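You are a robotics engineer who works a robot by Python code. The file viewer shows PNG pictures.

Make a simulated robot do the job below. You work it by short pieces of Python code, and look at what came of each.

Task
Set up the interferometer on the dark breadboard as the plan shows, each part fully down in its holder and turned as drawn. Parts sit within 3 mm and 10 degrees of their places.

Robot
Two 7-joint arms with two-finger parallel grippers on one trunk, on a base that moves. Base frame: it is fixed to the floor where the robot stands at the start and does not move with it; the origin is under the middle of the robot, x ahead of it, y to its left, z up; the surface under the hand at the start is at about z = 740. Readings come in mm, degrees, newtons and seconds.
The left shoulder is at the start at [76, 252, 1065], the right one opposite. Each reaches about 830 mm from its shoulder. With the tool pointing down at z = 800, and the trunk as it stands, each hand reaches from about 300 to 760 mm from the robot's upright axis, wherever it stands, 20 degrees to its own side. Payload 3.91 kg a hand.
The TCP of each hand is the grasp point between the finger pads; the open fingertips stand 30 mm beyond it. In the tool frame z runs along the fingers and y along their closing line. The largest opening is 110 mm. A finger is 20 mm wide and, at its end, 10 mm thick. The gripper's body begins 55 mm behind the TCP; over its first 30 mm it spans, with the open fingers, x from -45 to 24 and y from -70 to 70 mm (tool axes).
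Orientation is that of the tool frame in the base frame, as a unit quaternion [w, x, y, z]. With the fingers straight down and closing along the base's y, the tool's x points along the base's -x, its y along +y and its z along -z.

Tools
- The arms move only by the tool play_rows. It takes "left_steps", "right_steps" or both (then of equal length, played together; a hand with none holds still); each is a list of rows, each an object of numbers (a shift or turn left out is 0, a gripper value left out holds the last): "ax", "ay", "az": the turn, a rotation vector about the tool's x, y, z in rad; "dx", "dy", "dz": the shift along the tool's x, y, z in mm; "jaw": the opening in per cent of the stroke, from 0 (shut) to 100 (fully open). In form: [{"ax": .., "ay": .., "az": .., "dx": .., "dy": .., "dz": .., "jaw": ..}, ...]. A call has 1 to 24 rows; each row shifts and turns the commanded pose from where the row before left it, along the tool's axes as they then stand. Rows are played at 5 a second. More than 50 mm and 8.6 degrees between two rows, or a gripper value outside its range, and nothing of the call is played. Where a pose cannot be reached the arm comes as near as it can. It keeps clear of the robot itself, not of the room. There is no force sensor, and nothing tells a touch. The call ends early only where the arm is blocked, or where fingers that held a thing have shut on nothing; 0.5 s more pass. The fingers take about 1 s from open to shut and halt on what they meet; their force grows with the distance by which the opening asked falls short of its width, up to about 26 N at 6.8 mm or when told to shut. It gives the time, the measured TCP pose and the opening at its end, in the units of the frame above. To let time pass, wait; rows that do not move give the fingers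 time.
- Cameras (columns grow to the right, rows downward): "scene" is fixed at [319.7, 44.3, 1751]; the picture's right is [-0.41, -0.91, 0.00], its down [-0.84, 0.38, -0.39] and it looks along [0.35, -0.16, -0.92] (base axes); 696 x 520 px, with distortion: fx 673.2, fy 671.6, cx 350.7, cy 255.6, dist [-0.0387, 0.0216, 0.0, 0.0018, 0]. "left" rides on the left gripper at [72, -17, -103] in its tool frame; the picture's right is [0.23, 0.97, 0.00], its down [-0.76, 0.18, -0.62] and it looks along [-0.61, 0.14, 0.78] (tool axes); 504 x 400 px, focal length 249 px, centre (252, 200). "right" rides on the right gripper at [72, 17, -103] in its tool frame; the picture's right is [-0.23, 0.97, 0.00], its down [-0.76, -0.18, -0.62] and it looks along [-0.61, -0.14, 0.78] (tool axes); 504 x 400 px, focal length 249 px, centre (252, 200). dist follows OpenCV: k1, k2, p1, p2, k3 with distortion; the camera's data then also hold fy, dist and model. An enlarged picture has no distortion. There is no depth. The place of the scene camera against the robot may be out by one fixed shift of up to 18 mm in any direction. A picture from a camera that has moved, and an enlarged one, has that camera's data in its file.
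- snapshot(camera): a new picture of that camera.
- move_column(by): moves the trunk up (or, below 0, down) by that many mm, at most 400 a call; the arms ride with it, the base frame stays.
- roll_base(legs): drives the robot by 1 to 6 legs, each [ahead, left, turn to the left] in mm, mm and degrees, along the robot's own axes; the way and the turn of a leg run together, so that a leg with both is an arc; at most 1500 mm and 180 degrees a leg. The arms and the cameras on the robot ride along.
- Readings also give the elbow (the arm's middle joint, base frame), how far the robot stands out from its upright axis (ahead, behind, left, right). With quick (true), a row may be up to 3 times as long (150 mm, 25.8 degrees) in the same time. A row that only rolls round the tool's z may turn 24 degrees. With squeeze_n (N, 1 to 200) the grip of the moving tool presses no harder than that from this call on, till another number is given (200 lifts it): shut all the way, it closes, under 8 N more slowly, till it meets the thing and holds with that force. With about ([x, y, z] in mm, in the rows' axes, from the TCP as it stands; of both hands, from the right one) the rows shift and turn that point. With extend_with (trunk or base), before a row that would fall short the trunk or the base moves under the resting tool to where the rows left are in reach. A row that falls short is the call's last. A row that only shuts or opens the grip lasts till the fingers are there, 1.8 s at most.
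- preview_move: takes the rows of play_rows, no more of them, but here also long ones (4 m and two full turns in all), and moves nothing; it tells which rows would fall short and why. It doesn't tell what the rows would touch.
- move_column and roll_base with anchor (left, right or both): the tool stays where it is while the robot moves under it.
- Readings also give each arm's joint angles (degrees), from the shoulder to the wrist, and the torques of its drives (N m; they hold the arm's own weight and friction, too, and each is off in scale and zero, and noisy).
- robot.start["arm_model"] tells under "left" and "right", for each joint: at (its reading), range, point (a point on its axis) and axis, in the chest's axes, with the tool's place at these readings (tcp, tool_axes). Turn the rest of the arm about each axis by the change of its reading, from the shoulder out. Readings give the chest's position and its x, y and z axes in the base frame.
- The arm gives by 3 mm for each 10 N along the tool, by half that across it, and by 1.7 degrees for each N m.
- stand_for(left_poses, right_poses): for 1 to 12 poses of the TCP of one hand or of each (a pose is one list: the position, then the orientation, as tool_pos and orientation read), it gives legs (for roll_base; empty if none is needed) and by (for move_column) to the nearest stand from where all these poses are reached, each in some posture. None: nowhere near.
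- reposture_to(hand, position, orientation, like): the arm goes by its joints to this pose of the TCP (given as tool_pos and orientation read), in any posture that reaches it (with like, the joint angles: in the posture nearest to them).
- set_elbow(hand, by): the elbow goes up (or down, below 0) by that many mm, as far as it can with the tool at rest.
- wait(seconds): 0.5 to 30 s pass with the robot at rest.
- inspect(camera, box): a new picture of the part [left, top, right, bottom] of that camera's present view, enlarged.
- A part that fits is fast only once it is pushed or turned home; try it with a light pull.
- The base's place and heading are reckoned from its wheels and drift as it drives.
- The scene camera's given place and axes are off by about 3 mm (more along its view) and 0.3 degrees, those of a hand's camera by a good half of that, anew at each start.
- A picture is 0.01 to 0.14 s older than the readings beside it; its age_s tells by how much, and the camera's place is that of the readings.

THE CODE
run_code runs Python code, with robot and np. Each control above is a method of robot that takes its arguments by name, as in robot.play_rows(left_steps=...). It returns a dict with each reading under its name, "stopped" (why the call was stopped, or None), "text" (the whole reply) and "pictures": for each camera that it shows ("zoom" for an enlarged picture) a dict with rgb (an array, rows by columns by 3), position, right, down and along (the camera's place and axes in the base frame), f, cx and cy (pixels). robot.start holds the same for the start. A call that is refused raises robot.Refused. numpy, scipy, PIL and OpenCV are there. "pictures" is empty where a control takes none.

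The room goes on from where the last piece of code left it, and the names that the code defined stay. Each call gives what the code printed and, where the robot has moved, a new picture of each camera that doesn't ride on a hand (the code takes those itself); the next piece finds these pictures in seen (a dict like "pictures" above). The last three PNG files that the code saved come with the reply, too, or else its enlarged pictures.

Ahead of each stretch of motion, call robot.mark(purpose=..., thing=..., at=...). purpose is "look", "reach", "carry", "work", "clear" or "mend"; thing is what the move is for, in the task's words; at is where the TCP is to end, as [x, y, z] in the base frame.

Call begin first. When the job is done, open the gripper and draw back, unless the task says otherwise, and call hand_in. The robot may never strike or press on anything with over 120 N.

Request:
begin()

```text
The code runs in /workdir/runs/start0.
t: 0.0
left_tool_pos: [414.5, 121.9, 1055.3]
left_orientation: [0.001, 0.0, 1.0, 0.0]
left_gripper_width: 110.0
left_joint angles: [127.6, 30.0, -62.9, 112.8, -72.8, 115.2, -92.2]
left_joint torques: [14.23, -2.76, 9.57, -0.79, 0.06, -0.07, 0.27]
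left_elbow: [376.7, 393.9, 1111.4]
right_tool_pos: [312.2, -191.8, 983.3]
right_orientation: [0.001, 0.0, 1.0, 0.001]
right_gripper_width: 109.9
right_joint angles: [111.1, 43.8, -51.3, 142.0, 110.5, -115.0, 100.0]
right_joint torques: [10.17, 1.36, 4.09, -1.62, 0.0, 0.05, 0.21]
right_elbow: [332.3, -465.7, 1034.2]
trunk travel left (down, up): [-328.0, 186.0]
robot x, y, heading: [-5.5, -0.0, -0.1]
stands out: [468.0, 311.0, 468.0, 543.0]
chest position: [58.8, -0.0, 1075.7]
chest axes: [[0.8473, 0.0, -0.5311], [0.0, 1.0, 0.0], [0.5311, 0.0, 0.8473]]
at 0 s; pictures: scene
```

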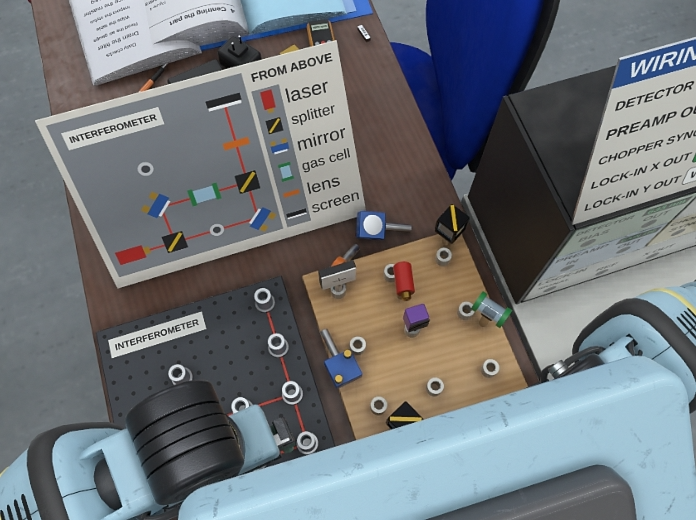

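```python
from PIL import Image
import json
print({k:v for k,v in robot.start.items() if k not in('pictures','text')})
def sv(p,name,scale=1):
    im=Image.fromarray(p['rgb'].astype(np.uint8))
    if scale!=1: im=im.resize((int(im.width*scale),int(im.height*scale)),Image.LANCZOS)
    im.save(name)
z=robot.inspect(camera='scene',box=[20,30,380,300]); sv(z['pictures']['zoom'],'plan.png'); 
print({k:v for k,v in z['pictures']['zoom'].items() if k!='rgb'}, z['pictures']['zoom']['rgb'].shape)
L0=robot.snapshot(camera='left')['pictures']['left'];sv(L0,'l0.png',2)
R0=robot.snapshot(camera='right')['pictures']['right'];sv(R0,'r0.png',2)
```

```text
{'stopped': None, 't': 0.0, 'left_tool_pos': [414.5, 121.9, 1055.3], 'left_orientation': [0.001, 0.0, 1.0, 0.0], 'left_gripper_width': 110.0, 'left_joint angles': [127.6, 30.0, -62.9, 112.8, -72.8, 115.2, -92.2], 'left_joint torques': [14.23, -2.76, 9.57, -0.79, 0.06, -0.07, 0.27], 'left_elbow': [376.7, 393.9, 1111.4], 'right_tool_pos': [312.2, -191.8, 983.3], 'right_orientation': [0.001, 0.0, 1.0, 0.001], 'right_gripper_width': 109.9, 'right_joint angles': [111.1, 43.8, -51.3, 142.0, 110.5, -115.0, 100.0], 'right_joint torques': [10.17, 1.36, 4.09, -1.62, 0.0, 0.05, 0.21], 'right_elbow': [332.3, -465.7, 1034.2], 'trunk travel left (down, up)': [-328.0, 186.0], 'robot x, y, heading': [-5.5, -0.0, -0.1], 'stands out': [468.0, 311.0, 468.0, 543.0], 'chest position': [58.8, -0.0, 1075.7], 'chest axes': [[0.8473, 0.0, -0.5311], [0.0, 1.0, 0.0], [0.5311, 0.0, 0.8473]], 'arm_model': {'left': {'at': [127.57, 30.0, -62.91, 112.77, -72.76, 115.16, -92.16], 'range': [[-66.0, 170.0], [-23.0, 147.0], [-147.0, 147.0], [2.0, 144.0], [-164.0, 164.0], [-115.0, 115.0], [-172.0, 172.0]], 'point': [[20.0, 182.0, 0.0], [20.0, 252.0, 0.0], [88.5, 301.9,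 52.7], [250.7, 395.3, 194.7], [251.3, 311.2, 253.9], [210.3, 122.3, 333.0], [239.5, 122.3, 286.4]], 'axis': [[0.0, -1.0, 0.0], [-0.6097, 0.0, 0.7927], [-0.6865, -0.5, -0.528], [0.7233, -0.3944, -0.5669], [0.1963, 0.9044, -0.3788], [0.8467, 0.0385, 0.5307], [-0.5311, 0.0, 0.8473]], 'slides': [False, False, False, False, False, False, False], 'tcp': [311.2, 122.3, 172.0], 'tool_axes': [[-0.8473, -0.0007, -0.5311], [-0.0006, 1.0, -0.0004], [0.5311, 0.0, -0.8473]]}, 'right': {'at': [111.06, 43.83, -51.28, 141.95, 110.5, -115.05, 99.99], 'range': [[-66.0, 170.0], [-23.0, 147.0], [-147.0, 147.0], [2.0, 144.0], [-164.0, 164.0], [-115.0, 115.0], [-172.0, 172.0]], 'point': [[20.0, -182.0, 0.0], [20.0, -252.0, 0.0], [87.2, -321.1, 25.9], [252.4, -465.6, 109.6], [236.3, -377.4, 159.8], [161.5, -191.0, 217.3], [190.7, -191.0, 170.7]], 'axis': [[0.0, -1.0, 0.0], [0.3594, 0.0, -0.9332], [0.6733, -0.6925, 0.2593], [-0.6846, -0.4513, 0.5725], [-0.358, 0.8922, 0.2752], [0.8345, 0.1735, 0.5229], [0.531, 0.0, -0.8474]], 'slides': [False, False, False, False, False, False, False], 'tcp': [262.4, -191.0, 56.3], 'tool_axes': [[-0.8474, 0.0, -0.531], [0.0001, 1.0, 0.0], [0.531, 0.0, -0.8474]]}}}
{'position': array([ 319.7,   44.3, 1751. ]), 'right': array([-0.4149, -0.9099,  0.    ]), 'down': array([-0.8393,  0.3828, -0.3861]), 'along': array([ 0.3513, -0.1602, -0.9224]), 'f': 1270.3, 'cx': 636.8, 'cy': 432.2, 'age_s': 0.108} (517, 696, 3)
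at 0 s; pictures: plan.png, l0.png, r0.png
```

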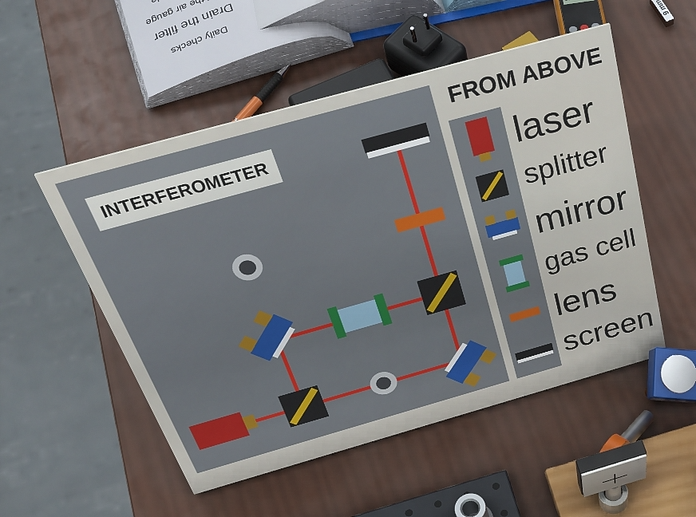

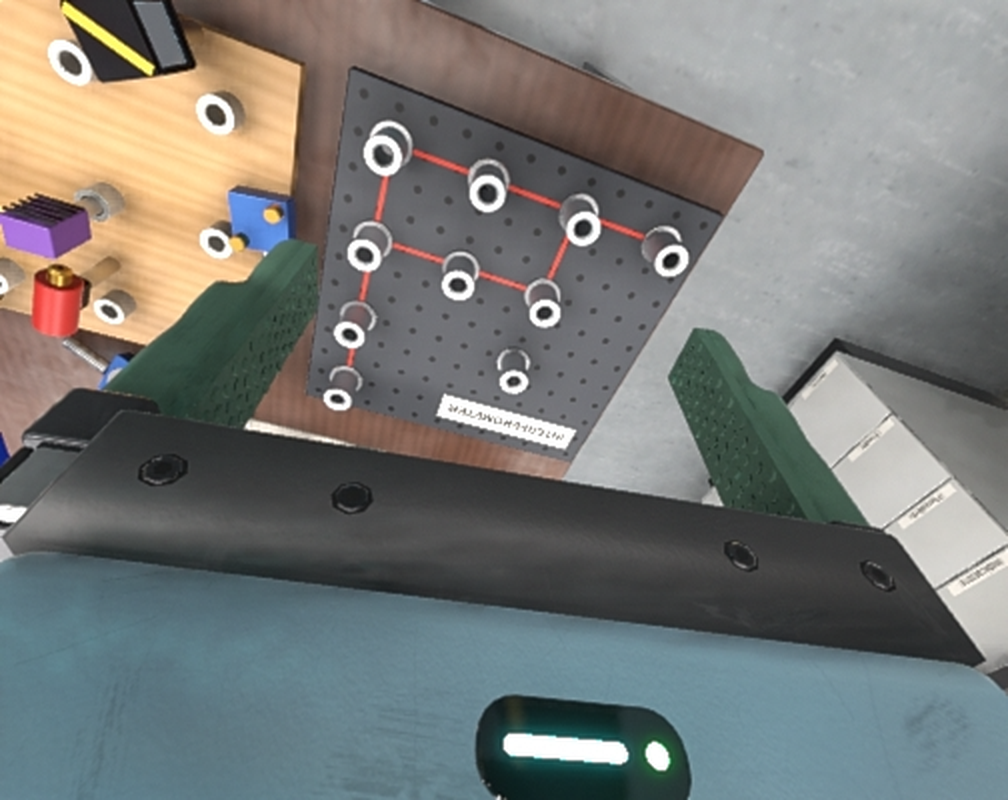

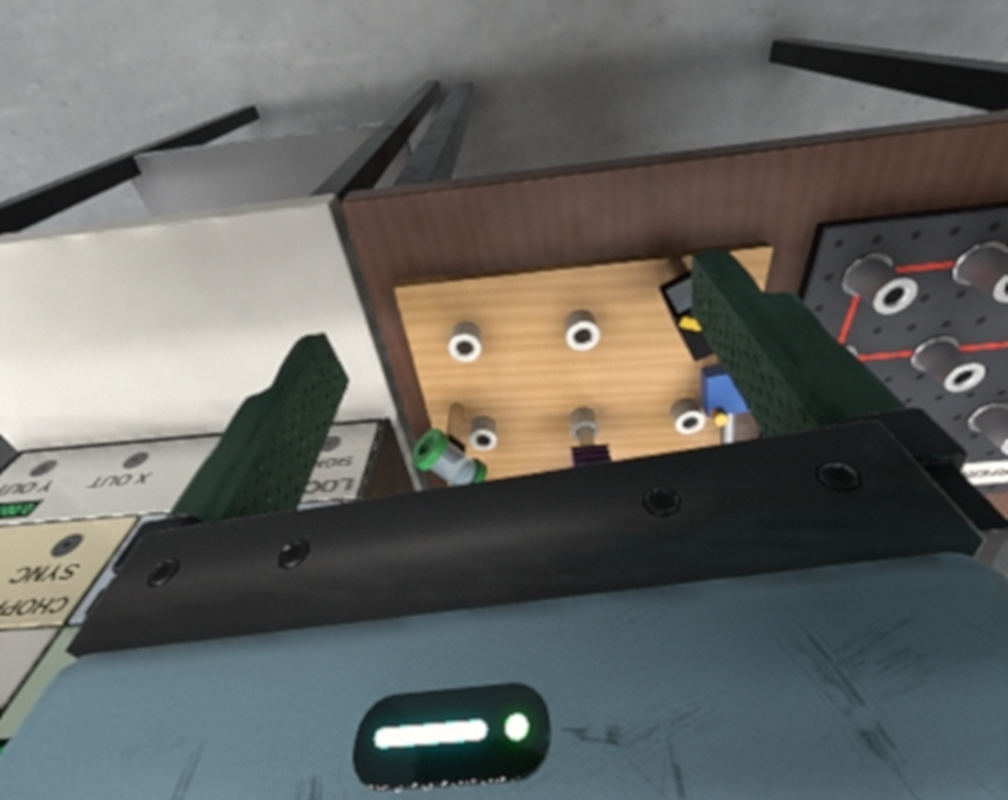

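```python
def zoom(cam,box,name=None):
    p=robot.inspect(camera=cam,box=box)['pictures']['zoom']
    if name: sv(p,name, 1.5)
    return p
S0=robot.start['pictures']['scene']
print({k:v for k,v in S0.items() if k!='rgb'})
print({k:v for k,v in L0.items() if k!='rgb'})
print({k:v for k,v in R0.items() if k!='rgb'})
Z1=zoom('scene',[290,190,540,440],'z1.png')
Z2=zoom('scene',[300,195,430,310],'z2.png')
Z3=zoom('scene',[300,315,440,440],'z3.png')
```

```text
{'position': array([ 319.7,   44.3, 1751. ]), 'right': array([-0.4149, -0.9099,  0.    ]), 'down': array([-0.8393,  0.3828, -0.3861]), 'along': array([ 0.3513, -0.1602, -0.9224]), 'f': 673.2, 'cx': 350.7, 'cy': 255.6, 'fy': 671.6, 'dist': array([-0.0387,  0.0216,  0.    ,  0.0018,  0.    ]), 'model': 'radial', 'age_s': 0.108}
{'position': array([ 342.4,  106.3, 1159. ]), 'right': array([-2.273e-01,  9.738e-01, -5.000e-04]), 'down': array([0.7611, 0.178 , 0.6238]), 'along': array([ 0.6076,  0.1414, -0.7816]), 'f': 249.3, 'cx': 252.0, 'cy': 200.0, 'age_s': 0.037}
{'position': array([ 239. , -174.7, 1087.6]), 'right': array([2.269e-01, 9.739e-01, 2.000e-04]), 'down': array([ 0.762 , -0.1776,  0.6228]), 'along': array([ 0.6066, -0.1411, -0.7824]), 'f': 249.3, 'cx': 252.0, 'cy': 200.0, 'age_s': 0.017}
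at 0 s; pictures: z1.png, z2.png, z3.png
```

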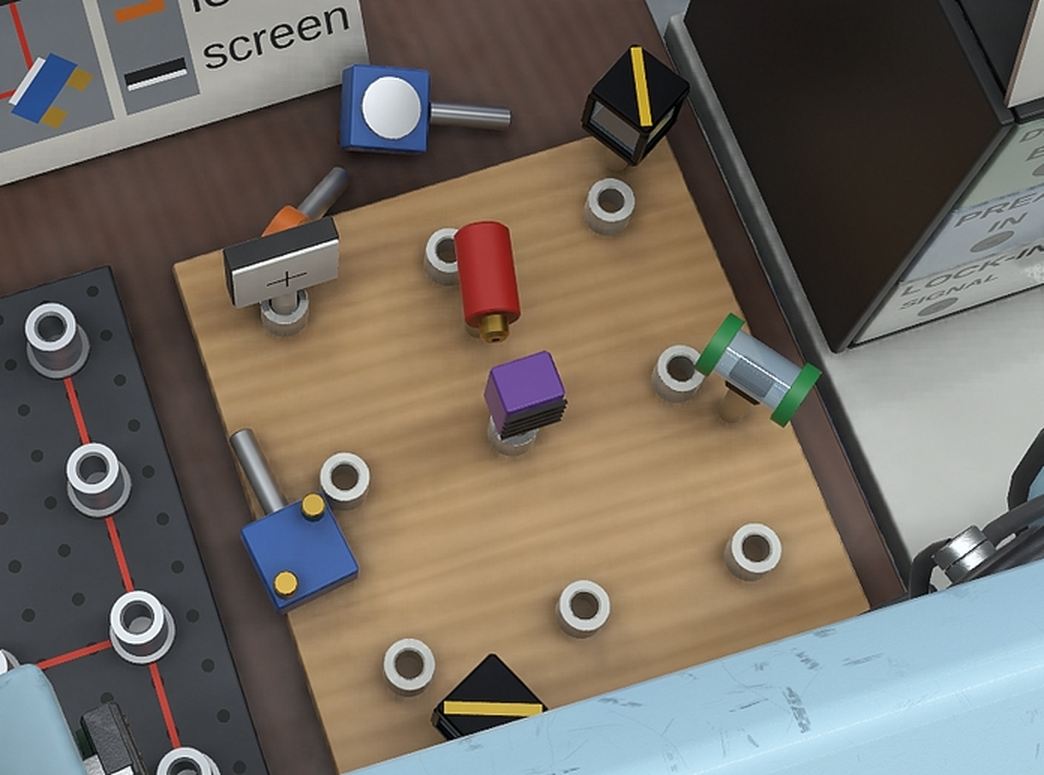

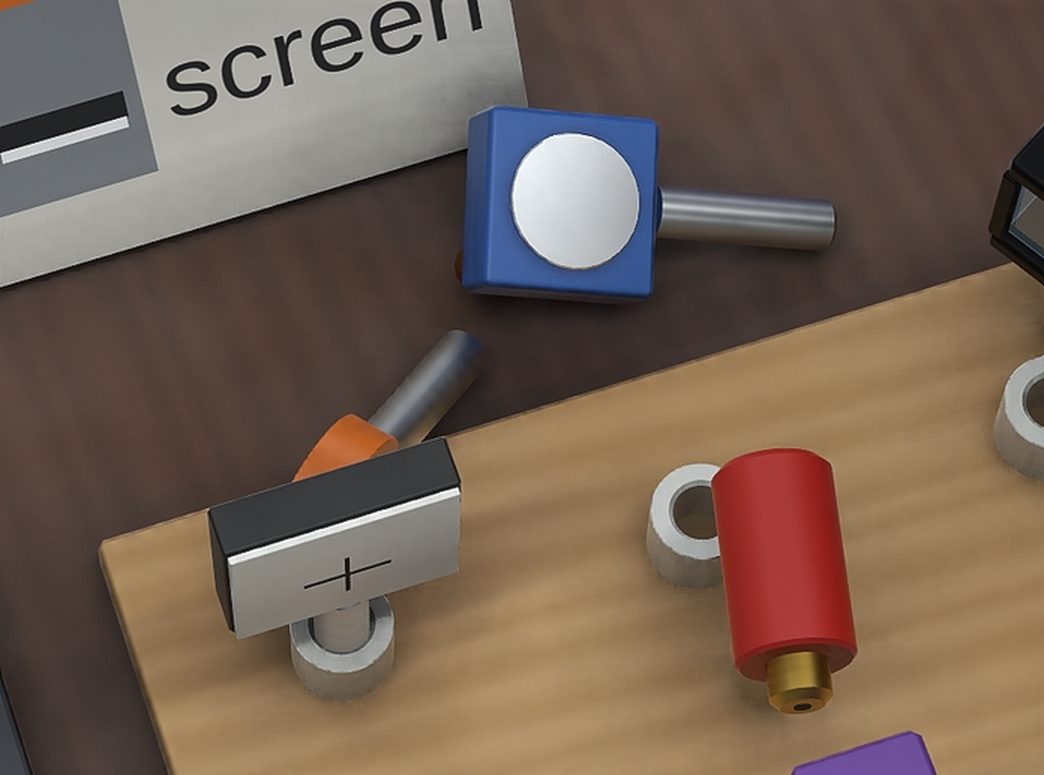

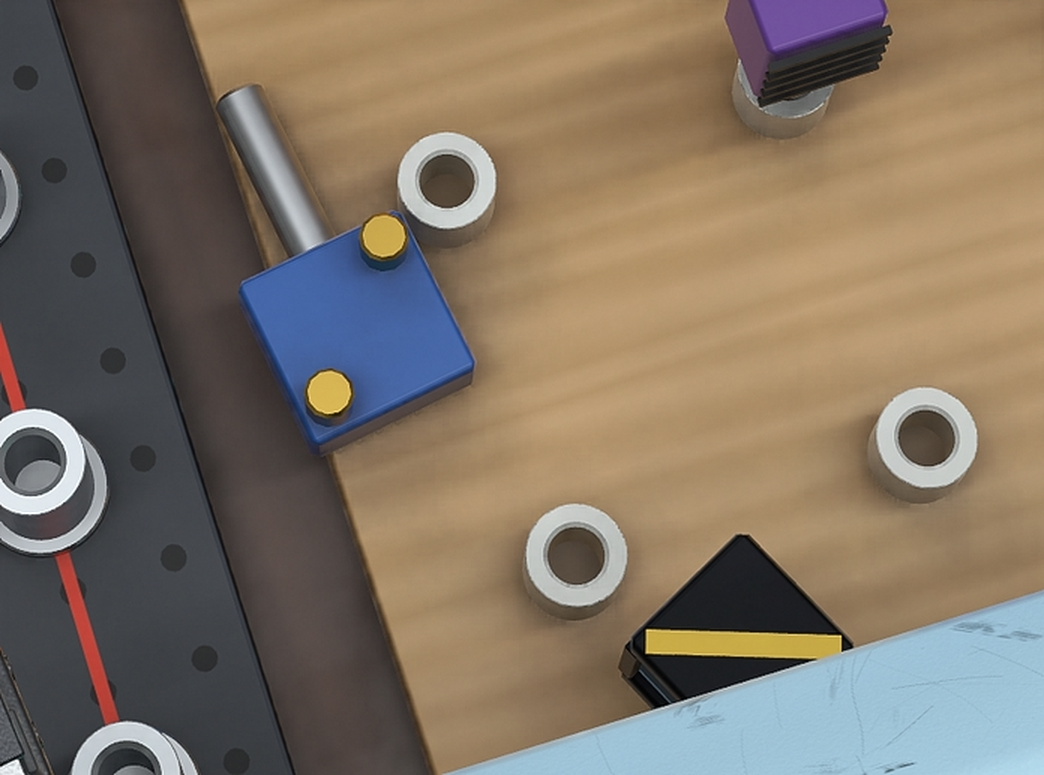

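```python
ZL1=zoom('left',[0,0,170,135],'zl1.png')
ZL2=zoom('left',[0,80,170,215],'zl2.png')
ZR1=zoom('right',[190,110,400,270],'zr1.png')
print(ZL1['rgb'].shape)
```

```text
(400, 504, 3)
at 0 s; pictures: zl1.png, zl2.png, zr1.png
```

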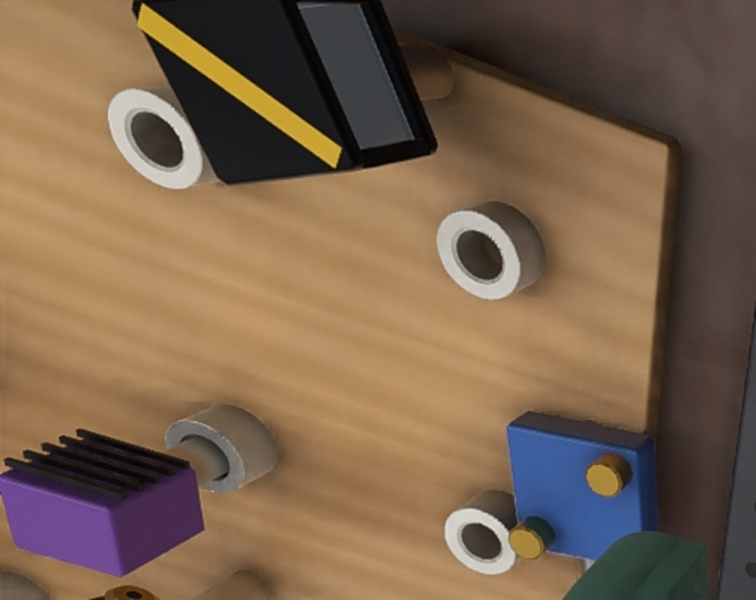

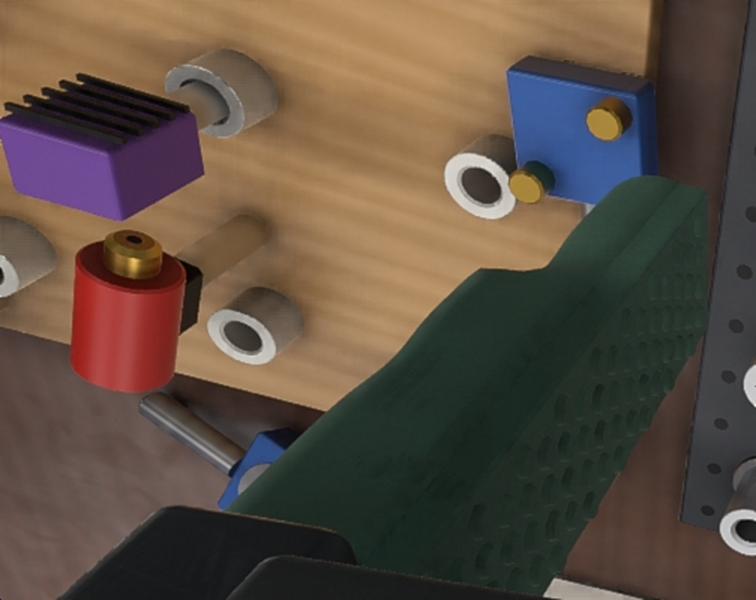

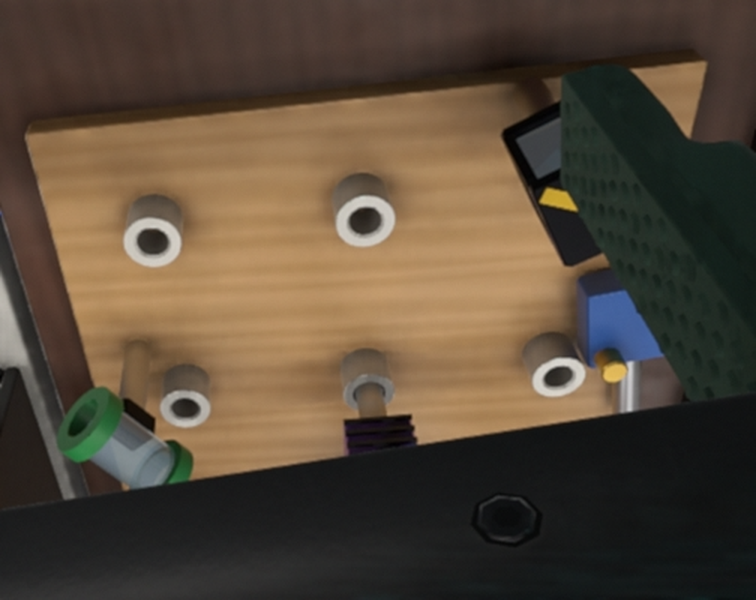

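```python
ZL3=zoom('left',[140,25,380,235],'zl3.png')
Z4=zoom('scene',[90,260,350,470],'z4.png')
Z5=zoom('scene',[420,190,540,350],'z5.png')
```

```text
at 0 s; pictures: zl3.png, z4.png, z5.png
```

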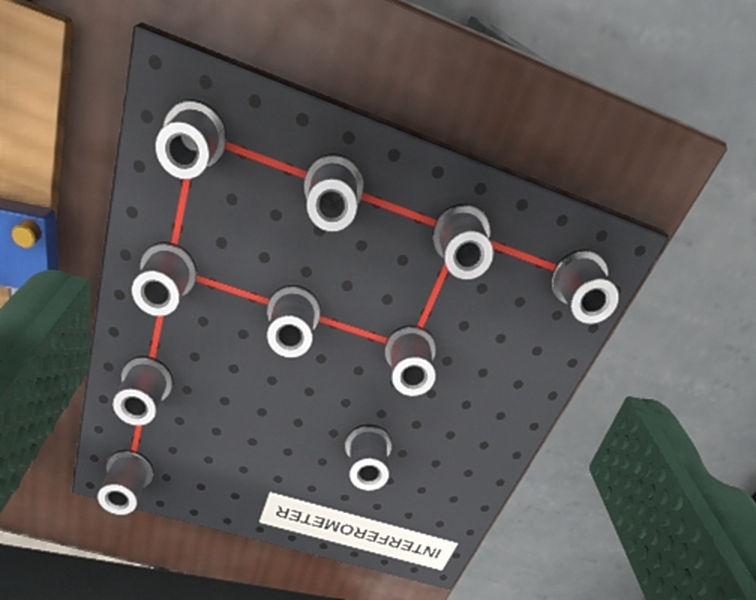

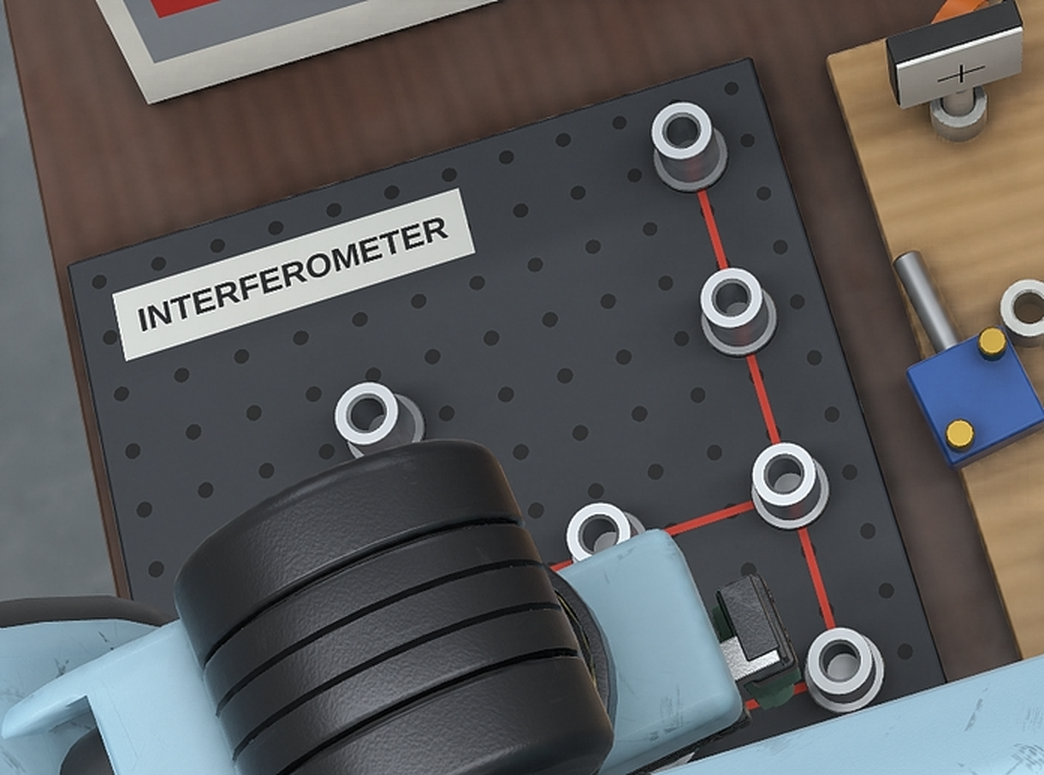

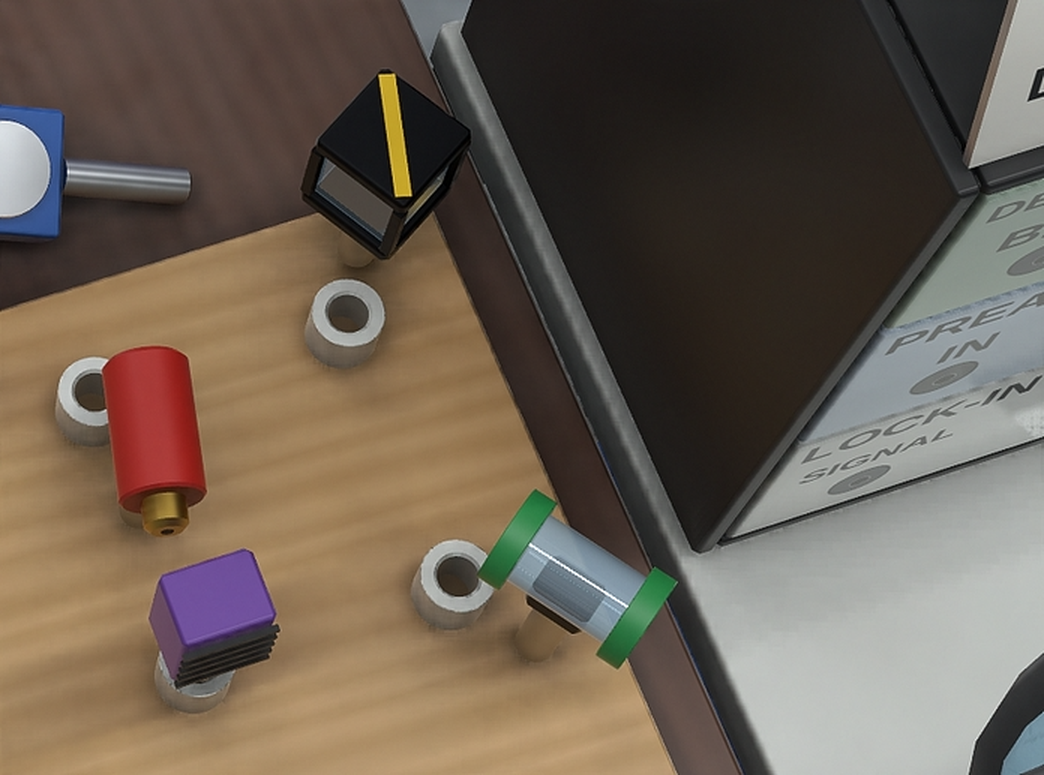

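```python
import cv2
from scipy.spatial.transform import Rotation as Rot
from scipy.optimize import least_squares
np.set_printoptions(precision=2,suppress=True,linewidth=160)
def ray(p,u,v,s=1):
    u=u/s;v=v/s
    if 'dist' in p:
        K=np.array([[p['f'],0,p['cx']],[0,p['fy'],p['cy']],[0,0,1]])
        x,y=cv2.undistortPoints(np.array([[[u,v]]],float),K,np.array(p['dist']))[0,0]
    else: x=(u-p['cx'])/p['f'];y=(v-p['cy'])/p['f']
    d=x*np.array(p['right'])+y*np.array(p['down'])+np.array(p['along'])
    return np.array(p['position'],float),d/np.linalg.norm(d)
def proj(p,X):
    X=np.asarray(X,float);D=X-np.array(p['position'])
    x=D@np.array(p['right']);y=D@np.array(p['down']);z=D@np.array(p['along'])
    x=x/z;y=y/z
    if 'dist' in p:
        k1,k2,p1,p2,k3=p['dist'];r2=x*x+y*y;c=1+k1*r2+k2*r2*r2
        x,y=x*c+2*p1*x*y+p2*(r2+2*x*x),y*c+p1*(r2+2*y*y)+2*p2*x*y
    return np.stack([x*p['f']+p['cx'],y*p.get('fy',p['f'])+p['cy']],-1)
def onz(r,z):
    o,d=r;return o+d*(z-o[2])/d[2]
def tri(*rs):
    A=np.zeros((3,3));b=np.zeros(3)
    for o,d in rs:
        M=np.eye(3)-np.outer(d,d);A+=M;b+=M@o
    X=np.linalg.solve(A,b)
    return X,np.array([np.linalg.norm(np.cross(X-o,d)) for o,d in rs])
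pts={'Hscreen':(ray(Z4,681,130,1.5),ray(ZL3,117,498,1.5)),
'Hlens':(ray(Z4,731,296,1.5),ray(ZL3,135,405,1.5)),
'Hs2':(ray(Z4,784,473,1.5),ray(ZL3,157,293,1.5)),
'Hm1':(ray(Z4,839,660,1.5),ray(ZL3,184,150,1.5),ray(R0,895,296,2)),
'Hgas':(ray(Z4,599,534,1.5),ray(ZL3,290,335,1.5),ray(R0,964,376,2)),
's00':(ray(Z1,409,664,1.5),ray(ZL1,479,255,1.5)),
's01':(ray(Z1,584,605,1.5),ray(ZL1,156,139,1.5),ray(ZR1,365,219,1.5)),
's02':(ray(Z1,755,548,1.5),ray(ZR1,152,241,1.5)),
's10':(ray(Z1,345,476,1.5),ray(ZL1,481,539,1.5),ray(ZR1,557,376,1.5)),
's12':(ray(Z1,680,369,1.5),ray(ZR1,185,408,1.5)),
}
for k,v in pts.items():
    print(k,*tri(*v), tri(*v[1:]) if len(v)==3 else '')
```

```text
Hscreen [687.12  19.69 766.87] [6.74 6.74] 
Hlens [612.7   27.51 759.55] [7.08 7.08] 
Hs2 [535.31  36.06 756.32] [7.31 7.31] 
Hm1 [450.96  47.17 779.44] [8.97 8.7  1.14] (array([443.22,  43.58, 786.37]), array([2.23, 2.23]))
Hgas [536.35 115.01 777.  ] [7.12 7.85 2.45] (array([526.43, 110.01, 785.78]), array([1.79, 1.79]))
s00 [453.88 -68.   774.71] [9.26 9.26] 
s01 [ 445.13 -159.81  764.16] [11.24  8.95  2.68] (array([ 437.  , -161.08,  770.86]), array([1.12, 1.12]))
s02 [ 449.49 -254.14  734.34] [3.59 3.59] 
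s10 [552.66 -82.52 761.31] [9.08 9.02 0.13] (array([542.34, -84.45, 769.72]), array([1.65, 1.65]))
s12 [ 544.51 -261.93  746.04] [4.4 4.4]
at 0 s; pictures: none, as the robot has not moved
```

```python
from scipy import ndimage as ndi
SZ={'scene':(696,520),'left':(504,400),'right':(504,400)}
def zat(cam,uv,k=6):
    W,H=SZ[cam];w=W/k;h=H/k
    l=min(max(uv[0]-w/2,0),W-w);t=min(max(uv[1]-h/2,0),H-h)
    return robot.inspect(camera=cam,box=[int(round(l)),int(round(t)),int(round(l+w)),int(round(t+h))])['pictures']['zoom']
def samp(p,X):
    uv=proj(p,X)-0.5
    return cv2.remap(p['rgb'].astype(np.float32),uv[...,0].astype(np.float32),uv[...,1].astype(np.float32),cv2.INTER_CUBIC)
def rect(p,c,half=20,res=0.1,e1=(0,-1,0),e2=(-1,0,0)):
    n=int(2*half/res);a=(np.arange(n)+0.5)*res-half
    X=np.array(c,float)+a[None,:,None]*np.array(e1,float)+a[:,None,None]*np.array(e2,float)
    return np.clip(samp(p,X),0,255).astype(np.uint8)
def tile(ims,nc,name):
    h=max(i.shape[0] for i in ims);w=max(i.shape[1] for i in ims);nr=(len(ims)+nc-1)//nc
    T=np.zeros((nr*h,nc*w,3),np.uint8)
    for k,i in enumerate(ims): T[k//nc*h:k//nc*h+i.shape[0],k%nc*w:k%nc*w+i.shape[1]]=i
    Image.fromarray(T).save(name)
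base={'scene':S0,'left':L0,'right':R0}
obs0={
'Hscreen':{'scene':ray(Z4,681,130,1.5),'left':ray(ZL3,117,498,1.5)},
'Hlens':{'scene':ray(Z4,731,296,1.5),'left':ray(ZL3,135,405,1.5)},
'Hs2':{'scene':ray(Z4,784,473,1.5),'left':ray(ZL3,157,293,1.5)},
'Hm1':{'scene':ray(Z4,839,660,1.5),'left':ray(ZL3,184,150,1.5),'right':ray(R0,895,296,2)},
'Hgas':{'left':ray(ZL3,290,335,1.5),'right':ray(R0,964,376,2)},
'Hm2':{'left':ray(ZL3,414,376,1.5)},
'Hs1':{'left':ray(ZL3,468,255,1.5)},
'Hlaser':{'left':ray(ZL3,595,300,1.5)},
'Hx1':{'left':ray(ZL3,331,205,1.5)},
'Hx2':{'left':ray(ZL3,369,472,1.5),'scene':ray(Z4,366,412,1.5)},
's00':{'scene':ray(Z1,409,664,1.5),'left':ray(ZL1,479,255,1.5)},
's01':{'scene':ray(Z1,584,605,1.5),'left':ray(ZL1,156,139,1.5),'right':ray(ZR1,365,219,1.5)},
's02':{'scene':ray(Z1,755,548,1.5),'right':ray(ZR1,152,241,1.5)},
's10':{'scene':ray(Z1,345,476,1.5),'left':ray(ZL1,481,539,1.5),'right':ray(ZR1,557,376,1.5)},
's12':{'scene':ray(Z1,680,369,1.5),'right':ray(ZR1,185,408,1.5)},
's21':{'scene':ray(Z1,449,252,1.5),'left':ray(ZL2,243,335,1.5)},
's22':{'scene':ray(Z1,611,202,1.5)},
}
ZP={};ims=[]
for k,o in obs0.items():
    z=786 if k[0]=='H' else 770
    for cam,r in o.items():
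        c=onz(r,z);p=zat(cam,proj(base[cam],c));ZP[k,cam]=(p,c)
        im=rect(p,c,18,0.2).copy();cv2.putText(im,k+cam[0],(2,12),0,0.45,(255,0,0),1);ims.append(im)
tile(ims,7,'rings.png')
```

```text
at 0 s; pictures: rings.png
```

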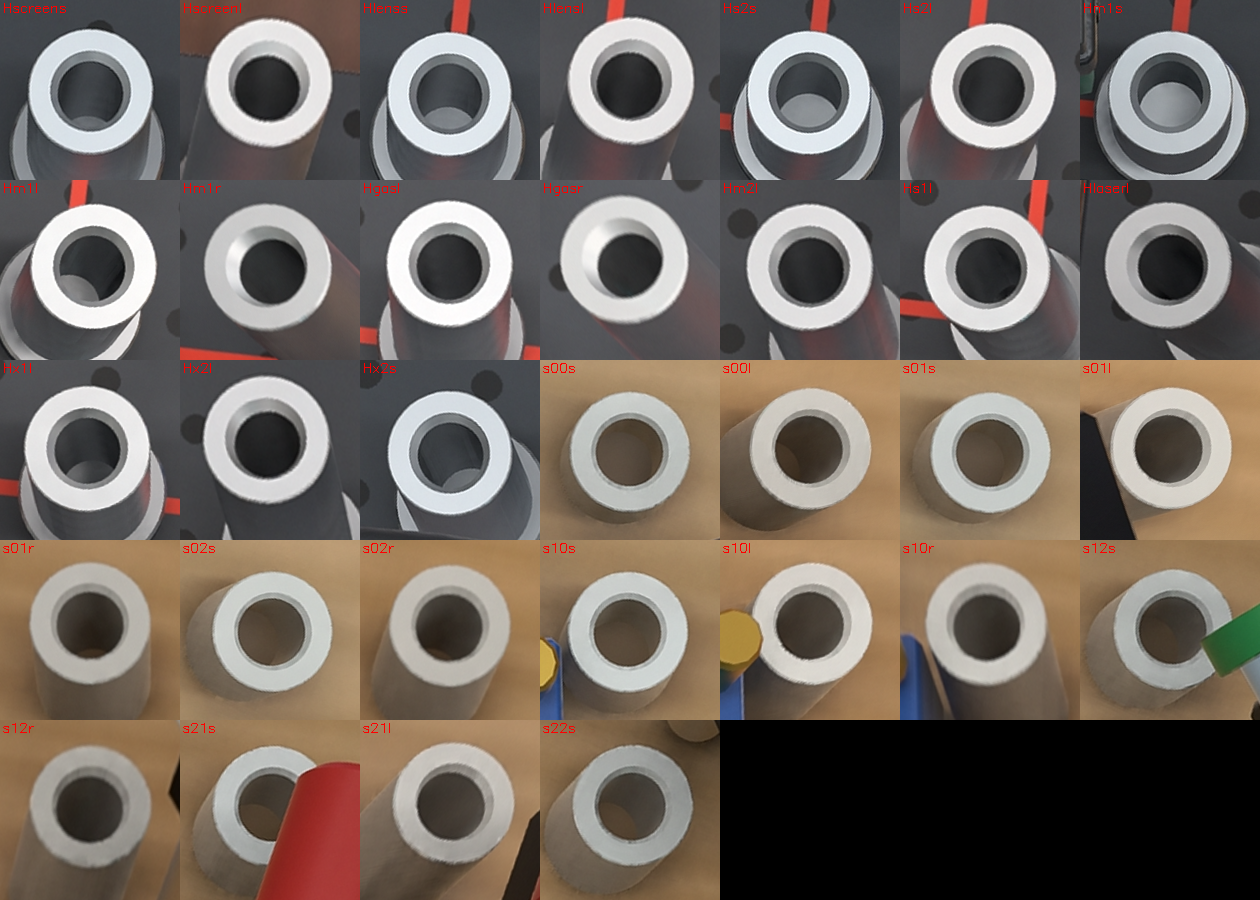

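```python
def fitring(p,c,ri,ro):
    c=np.array(c,float);th=np.linspace(0,2*np.pi,72,endpoint=False);E=np.stack([np.cos(th),np.sin(th),0*th],1)
    for it,w in enumerate([2.2,1.2,0.7]):
        P=[];
        for r0,sg in((ri,1),(ro,-1)):
            rr=np.arange(r0-w,r0+w,0.03)
            g=samp(p,c+E[:,None,:]*rr[None,:,None]).mean(-1)
            d=sg*ndi.gaussian_filter1d(g,4,axis=1,order=1)
            P.append(c+E*rr[d.argmax(1)][:,None])
        f=lambda x:np.r_[np.hypot(*(P[0][:,:2]-x[:2]).T)-x[2],np.hypot(*(P[1][:,:2]-x[:2]).T)-x[3]]
        s=least_squares(f,[c[0],c[1],ri,ro],loss='cauchy',f_scale=0.15)
        c[:2]=s.x[:2];ri,ro=s.x[2:]
    return c,ri,ro,np.median(abs(s.fun))
RG={}
for (k,cam),(p,c) in ZP.items():
    r=fitring(p,c,*( (8,12.5) if k[0]=='H' else (7.7,12)));RG[k,cam]=r
    print(k,cam,r[0],np.round(r[1:],2))
keys=list(obs0)
cams=['scene','left','right']
def unpack(x):
    return {c:(x[6*i:6*i+3],x[6*i+3:6*i+6]) for i,c in enumerate(cams)},x[18],x[19],x[20:].reshape(-1,2)
def res(x):
    C,zh,zs,XY=unpack(x);r=[]
    for (k,cam),v in RG.items():
        o=np.array(base[cam]['position']);d=v[0]-o
        d=Rot.from_rotvec(np.radians(C[cam][1])).apply(d)
        r+=list((onz((o+C[cam][0],d),zh if k[0]=='H' else zs)[:2]-XY[keys.index(k)])/0.12)
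    r+=list(C['scene'][0]/11)+list(C['scene'][1]/0.2)
    for c in cams[1:]: r+=list(C[c][0]/1.2)+list(C[c][1]/0.12)
    return np.array(r)
x0=np.r_[np.zeros(18),786,770,np.concatenate([[v[0][:2] for (kk,c),v in RG.items() if kk==k][0] for k in keys])]
s=least_squares(res,x0);C,zh,zs,XY=unpack(s.x);print(C,zh,zs,np.abs(s.fun).max(),s.cost)
print(np.sqrt(np.diag(np.linalg.inv(s.jac.T@s.jac)))[:24])
for k,xy in zip(keys,XY):print(k,xy)
```

```text
Hscreen scene [682.72  26.02 786.  ] [ 8.09 12.35  0.02]
Hscreen left [668.68  18.49 786.  ] [ 8.12 12.55  0.06]
Hlens scene [607.63  34.06 786.  ] [ 8.09 12.3   0.02]
Hlens left [593.02  26.92 786.  ] [ 8.13 12.53  0.04]
Hs2 scene [532.79  42.13 786.  ] [ 8.08 12.27  0.02]
Hs2 left [517.46  35.36 786.  ] [ 8.13 12.46  0.02]
Hm1 scene [457.95  50.15 786.  ] [ 8.08 12.25  0.02]
Hm1 left [441.92  43.78 786.  ] [ 8.14 12.43  0.02]
Hm1 right [446.56  43.86 786.  ] [ 7.88 12.62  0.13]
Hgas left [525.86 110.86 786.  ] [ 8.14 12.48  0.02]
Hgas right [530.55 110.89 786.  ] [ 7.82 12.72  0.15]
Hm2 left [534.29 186.37 786.  ] [ 8.14 12.49  0.02]
Hs1 left [458.75 194.74 786.  ] [ 8.14 12.46  0.04]
Hlaser left [467.14 270.24 786.  ] [ 8.15 12.52  0.05]
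Hx1 left [450.33 119.26 786.  ] [ 8.14 12.45  0.02]
Hx2 left [609.9  178.01 786.  ] [ 8.14 12.54  0.04]
Hx2 scene [623.99 183.72 786.  ] [ 8.09 12.33  0.02]
s00 scene [462.99 -65.55 770.  ] [ 6.75 11.9   0.06]
s00 left [446.28 -72.58 770.  ] [ 6.77 12.03  0.08]
s01 scene [ 453.48 -153.    770.  ] [ 6.74 11.93  0.06]
s01 left [ 436.52 -160.93  770.  ] [ 6.8  12.11  0.12]
s01 right [ 439.8  -161.52  770.  ] [ 6.7  12.    0.13]
s02 scene [ 444.05 -240.45  770.  ] [ 6.74 11.93  0.07]
s02 right [ 429.72 -249.28  770.  ] [ 6.68 11.94  0.11]
s10 scene [557.57 -75.77 770.  ] [ 6.75 11.97  0.07]
s10 left [541.46 -83.2  770.  ] [ 6.76 12.16  0.08]
s10 right [544.74 -84.31 770.  ] [ 6.67 11.81  0.1 ]
s12 scene [ 538.67 -250.75  770.  ] [ 6.75 11.91  0.07]
s12 right [ 524.94 -260.12  770.  ] [ 6.5  12.07  0.13]
s21 scene [ 642.76 -173.72  770.  ] [ 6.86 12.08  0.13]
s21 left [ 627.63 -182.65  770.  ] [ 7.73 12.01  0.09]
s22 scene [ 633.31 -261.09  770.  ] [ 6.74 11.94  0.09]
{'scene': (array([-14.81,  -3.84,   6.17]), array([-0.1 ,  0.04, -0.18])), 'left': (array([ 1.86, -0.72, -0.54]), array([0.12, 0.01, 0.03])), 'right': (array([-1.69,  0.76,  0.47]), array([-0.03,  0.06,  0.13]))} 787.1700857632377 769.3798372015757 1.5518258481486655 9.984318851168645
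[2.47 2.53 3.7  0.15 0.15 0.08 0.94 1.13 0.93 0.07 0.07 0.08 0.94 1.13 0.94 0.07 0.08 0.08 2.13 2.26 2.43 1.09 2.01 1.06]
Hscreen [668.86  19.24]
Hlens [593.53  27.57]
Hs2 [518.36  35.92]
Hm1 [443.24  44.21]
Hgas [526.76 111.04]
Hm2 [535.2  186.22]
Hs1 [459.99 194.52]
Hlaser [468.36 269.79]
Hx1 [451.6  119.34]
Hx2 [610.43 177.91]
s00 [448.09 -72.28]
s01 [ 438.29 -160.4 ]
s02 [ 428.48 -248.47]
s10 [543.21 -82.83]
s12 [ 523.83 -259.11]
s21 [ 628.96 -181.88]
s22 [ 619.07 -269.85]
at 0 s; pictures: none, as the robot has not moved
```

```python
grid={'Hm1':(0,0),'Hs2':(1,0),'Hlens':(2,0),'Hscreen':(3,0),'Hx1':(0,1),'Hs1':(0,2),'Hlaser':(0,3),'Hgas':(1,1),'Hm2':(1,2),'Hx2':(2,2)}
def res2(x):
    r=list(res(x));XY=unpack(x)[3]
    for a,b in(('Hm1','Hscreen'),('Hm1','Hlaser')):
        r.append((np.linalg.norm(XY[keys.index(a)]-XY[keys.index(b)])-225)/0.15)
    return np.array(r)
s=least_squares(res2,s.x);C,zh,zs,XY=unpack(s.x);print(C,zh,zs,np.abs(s.fun).max(),s.cost)
H={k:np.r_[xy,zh if k[0]=='H' else zs] for k,xy in zip(keys,XY)}
for k in H:print(k,H[k])
def fixS(p):
    q=dict(p);R=Rot.from_rotvec(np.radians(C['scene'][1]))
    q['position']=np.array(p['position'])+C['scene'][0]
    for a in('right','down','along'):q[a]=R.apply(p[a])
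    return q
PZ=z['pictures']['zoom'] if isinstance(z,dict) else robot.inspect(camera='scene',box=[20,30,380,300])['pictures']['zoom']
src=np.float32([[56,183],[431,85],[510,381],[198,472]]);dst=np.float32([[20,20],[620,20],[620,620],[20,620]])
Image.fromarray(cv2.warpPerspective(PZ['rgb'].astype(np.uint8),cv2.getPerspectiveTransform(src,dst),(950,650),flags=cv2.INTER_CUBIC)).save('planr.png')
Image.fromarray(rect(fixS(S0),[650,-50,740],500,1)).save('top.png')
```

```text
{'scene': (array([-14.41,  -4.05,   0.93]), array([-0.12,  0.08, -0.19])), 'left': (array([ 1.51, -1.7 , -0.79]), array([0.1 , 0.04, 0.02])), 'right': (array([-1.34,  1.75,  0.78]), array([-0.02,  0.06,  0.15]))} 790.037121919203 772.4221240321493 1.4589291124852808 11.118350319322792
Hscreen [665.5   18.76 790.04]
Hlens [590.85  27.02 790.04]
Hs2 [516.33  35.31 790.04]
Hm1 [441.86  43.54 790.04]
Hgas [524.67 109.81 790.04]
Hm2 [533.03 184.32 790.04]
Hs1 [458.48 192.57 790.04]
Hlaser [466.79 267.16 790.04]
Hx1 [450.16 118.04 790.04]
Hx2 [607.57 176.06 790.04]
s00 [446.65 -71.98 772.42]
s01 [ 436.93 -159.38  772.42]
s02 [ 427.21 -246.71  772.42]
s10 [540.96 -82.45 772.42]
s12 [ 521.74 -257.25  772.42]
s21 [ 625.97 -180.66  772.42]
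s22 [ 616.17 -267.89  772.42]
at 0 s; pictures: planr.png, top.png
```

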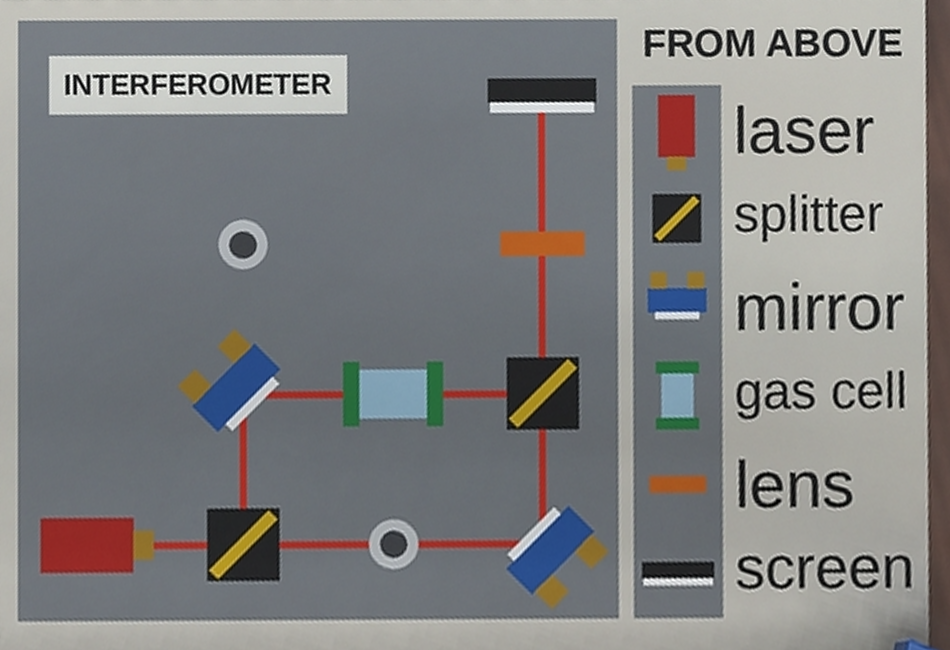

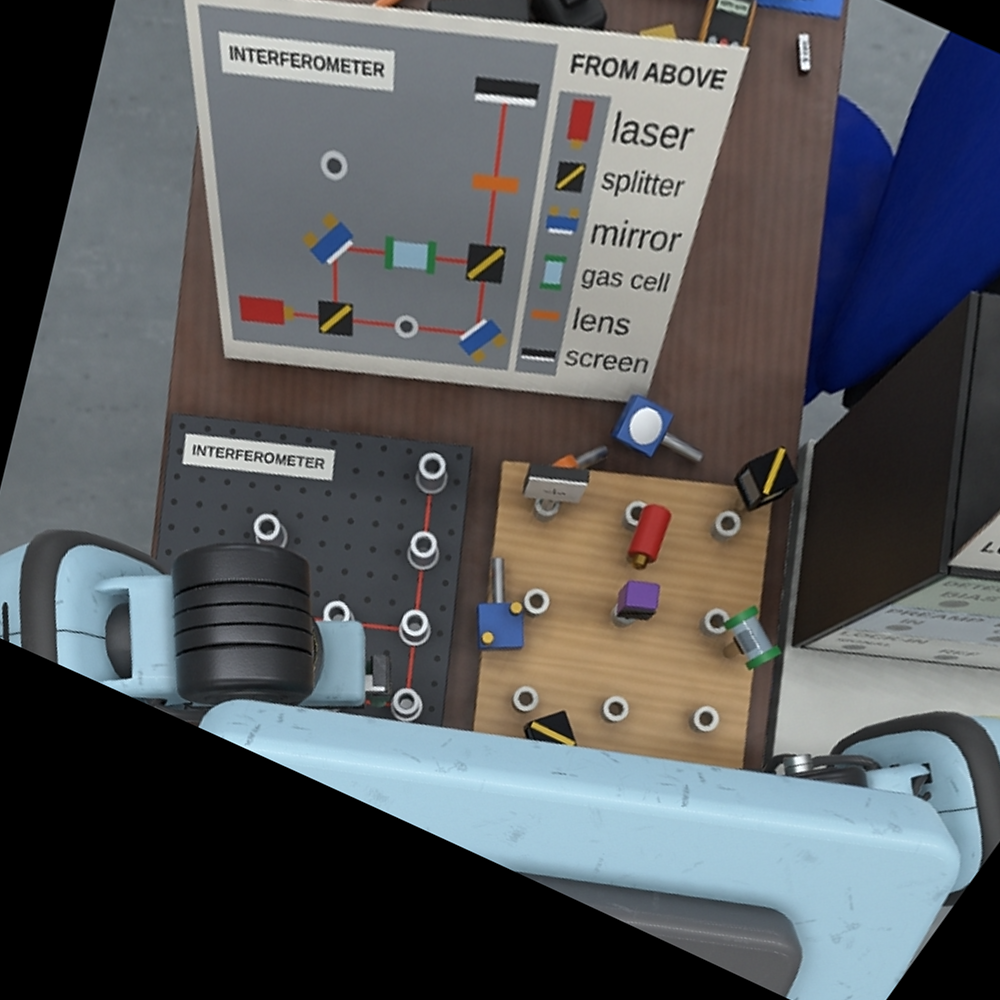

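```python
def fixH0(p,cam):
    q=dict(p);R=Rot.from_rotvec(np.radians(C[cam][1]))
    q['position']=np.array(p['position'])+C[cam][0]
    for a in('right','down','along'):q[a]=R.apply(p[a])
    return q
def gridim(p,step=50):
    im=p['rgb'].astype(np.uint8).copy()
    for u in range(0,im.shape[1],step):
        cv2.line(im,(u,0),(u,6),(255,255,0),1);cv2.putText(im,str(u),(u+1,16),0,0.33,(255,255,0),1)
        for v in range(0,im.shape[0],step): cv2.circle(im,(u,v),1,(0,255,255),-1)
    for v in range(0,im.shape[0],step):cv2.putText(im,str(v),(1,v+4),0,0.33,(255,255,0),1)
    return im
SP={k:fixS(zat('scene',uv)) for k,uv in dict(mA=(380,228),mB=(342,358),laser=(405,285),sB=(452,228),gas=(490,312),sA=(400,410),screen=(340,272)).items()}
tile([gridim(SP[k]) for k in('mA','mB','laser','sB')],2,'a.png')
tile([gridim(SP[k]) for k in('gas','sA','screen')],2,'b.png')
LP={k:fixH0(zat('left',uv,5),'left') for k,uv in dict(sA=(62,30),mB=(128,110),laser=(40,155)).items()}
RP={k:fixH0(zat('right',uv,5),'right') for k,uv in dict(sA=(345,155),mB=(360,200),gas=(225,222)).items()}
tile([gridim(p) for p in list(LP.values())+list(RP.values())],3,'c.png')
```

```text
at 0 s; pictures: a.png, b.png, c.png
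```

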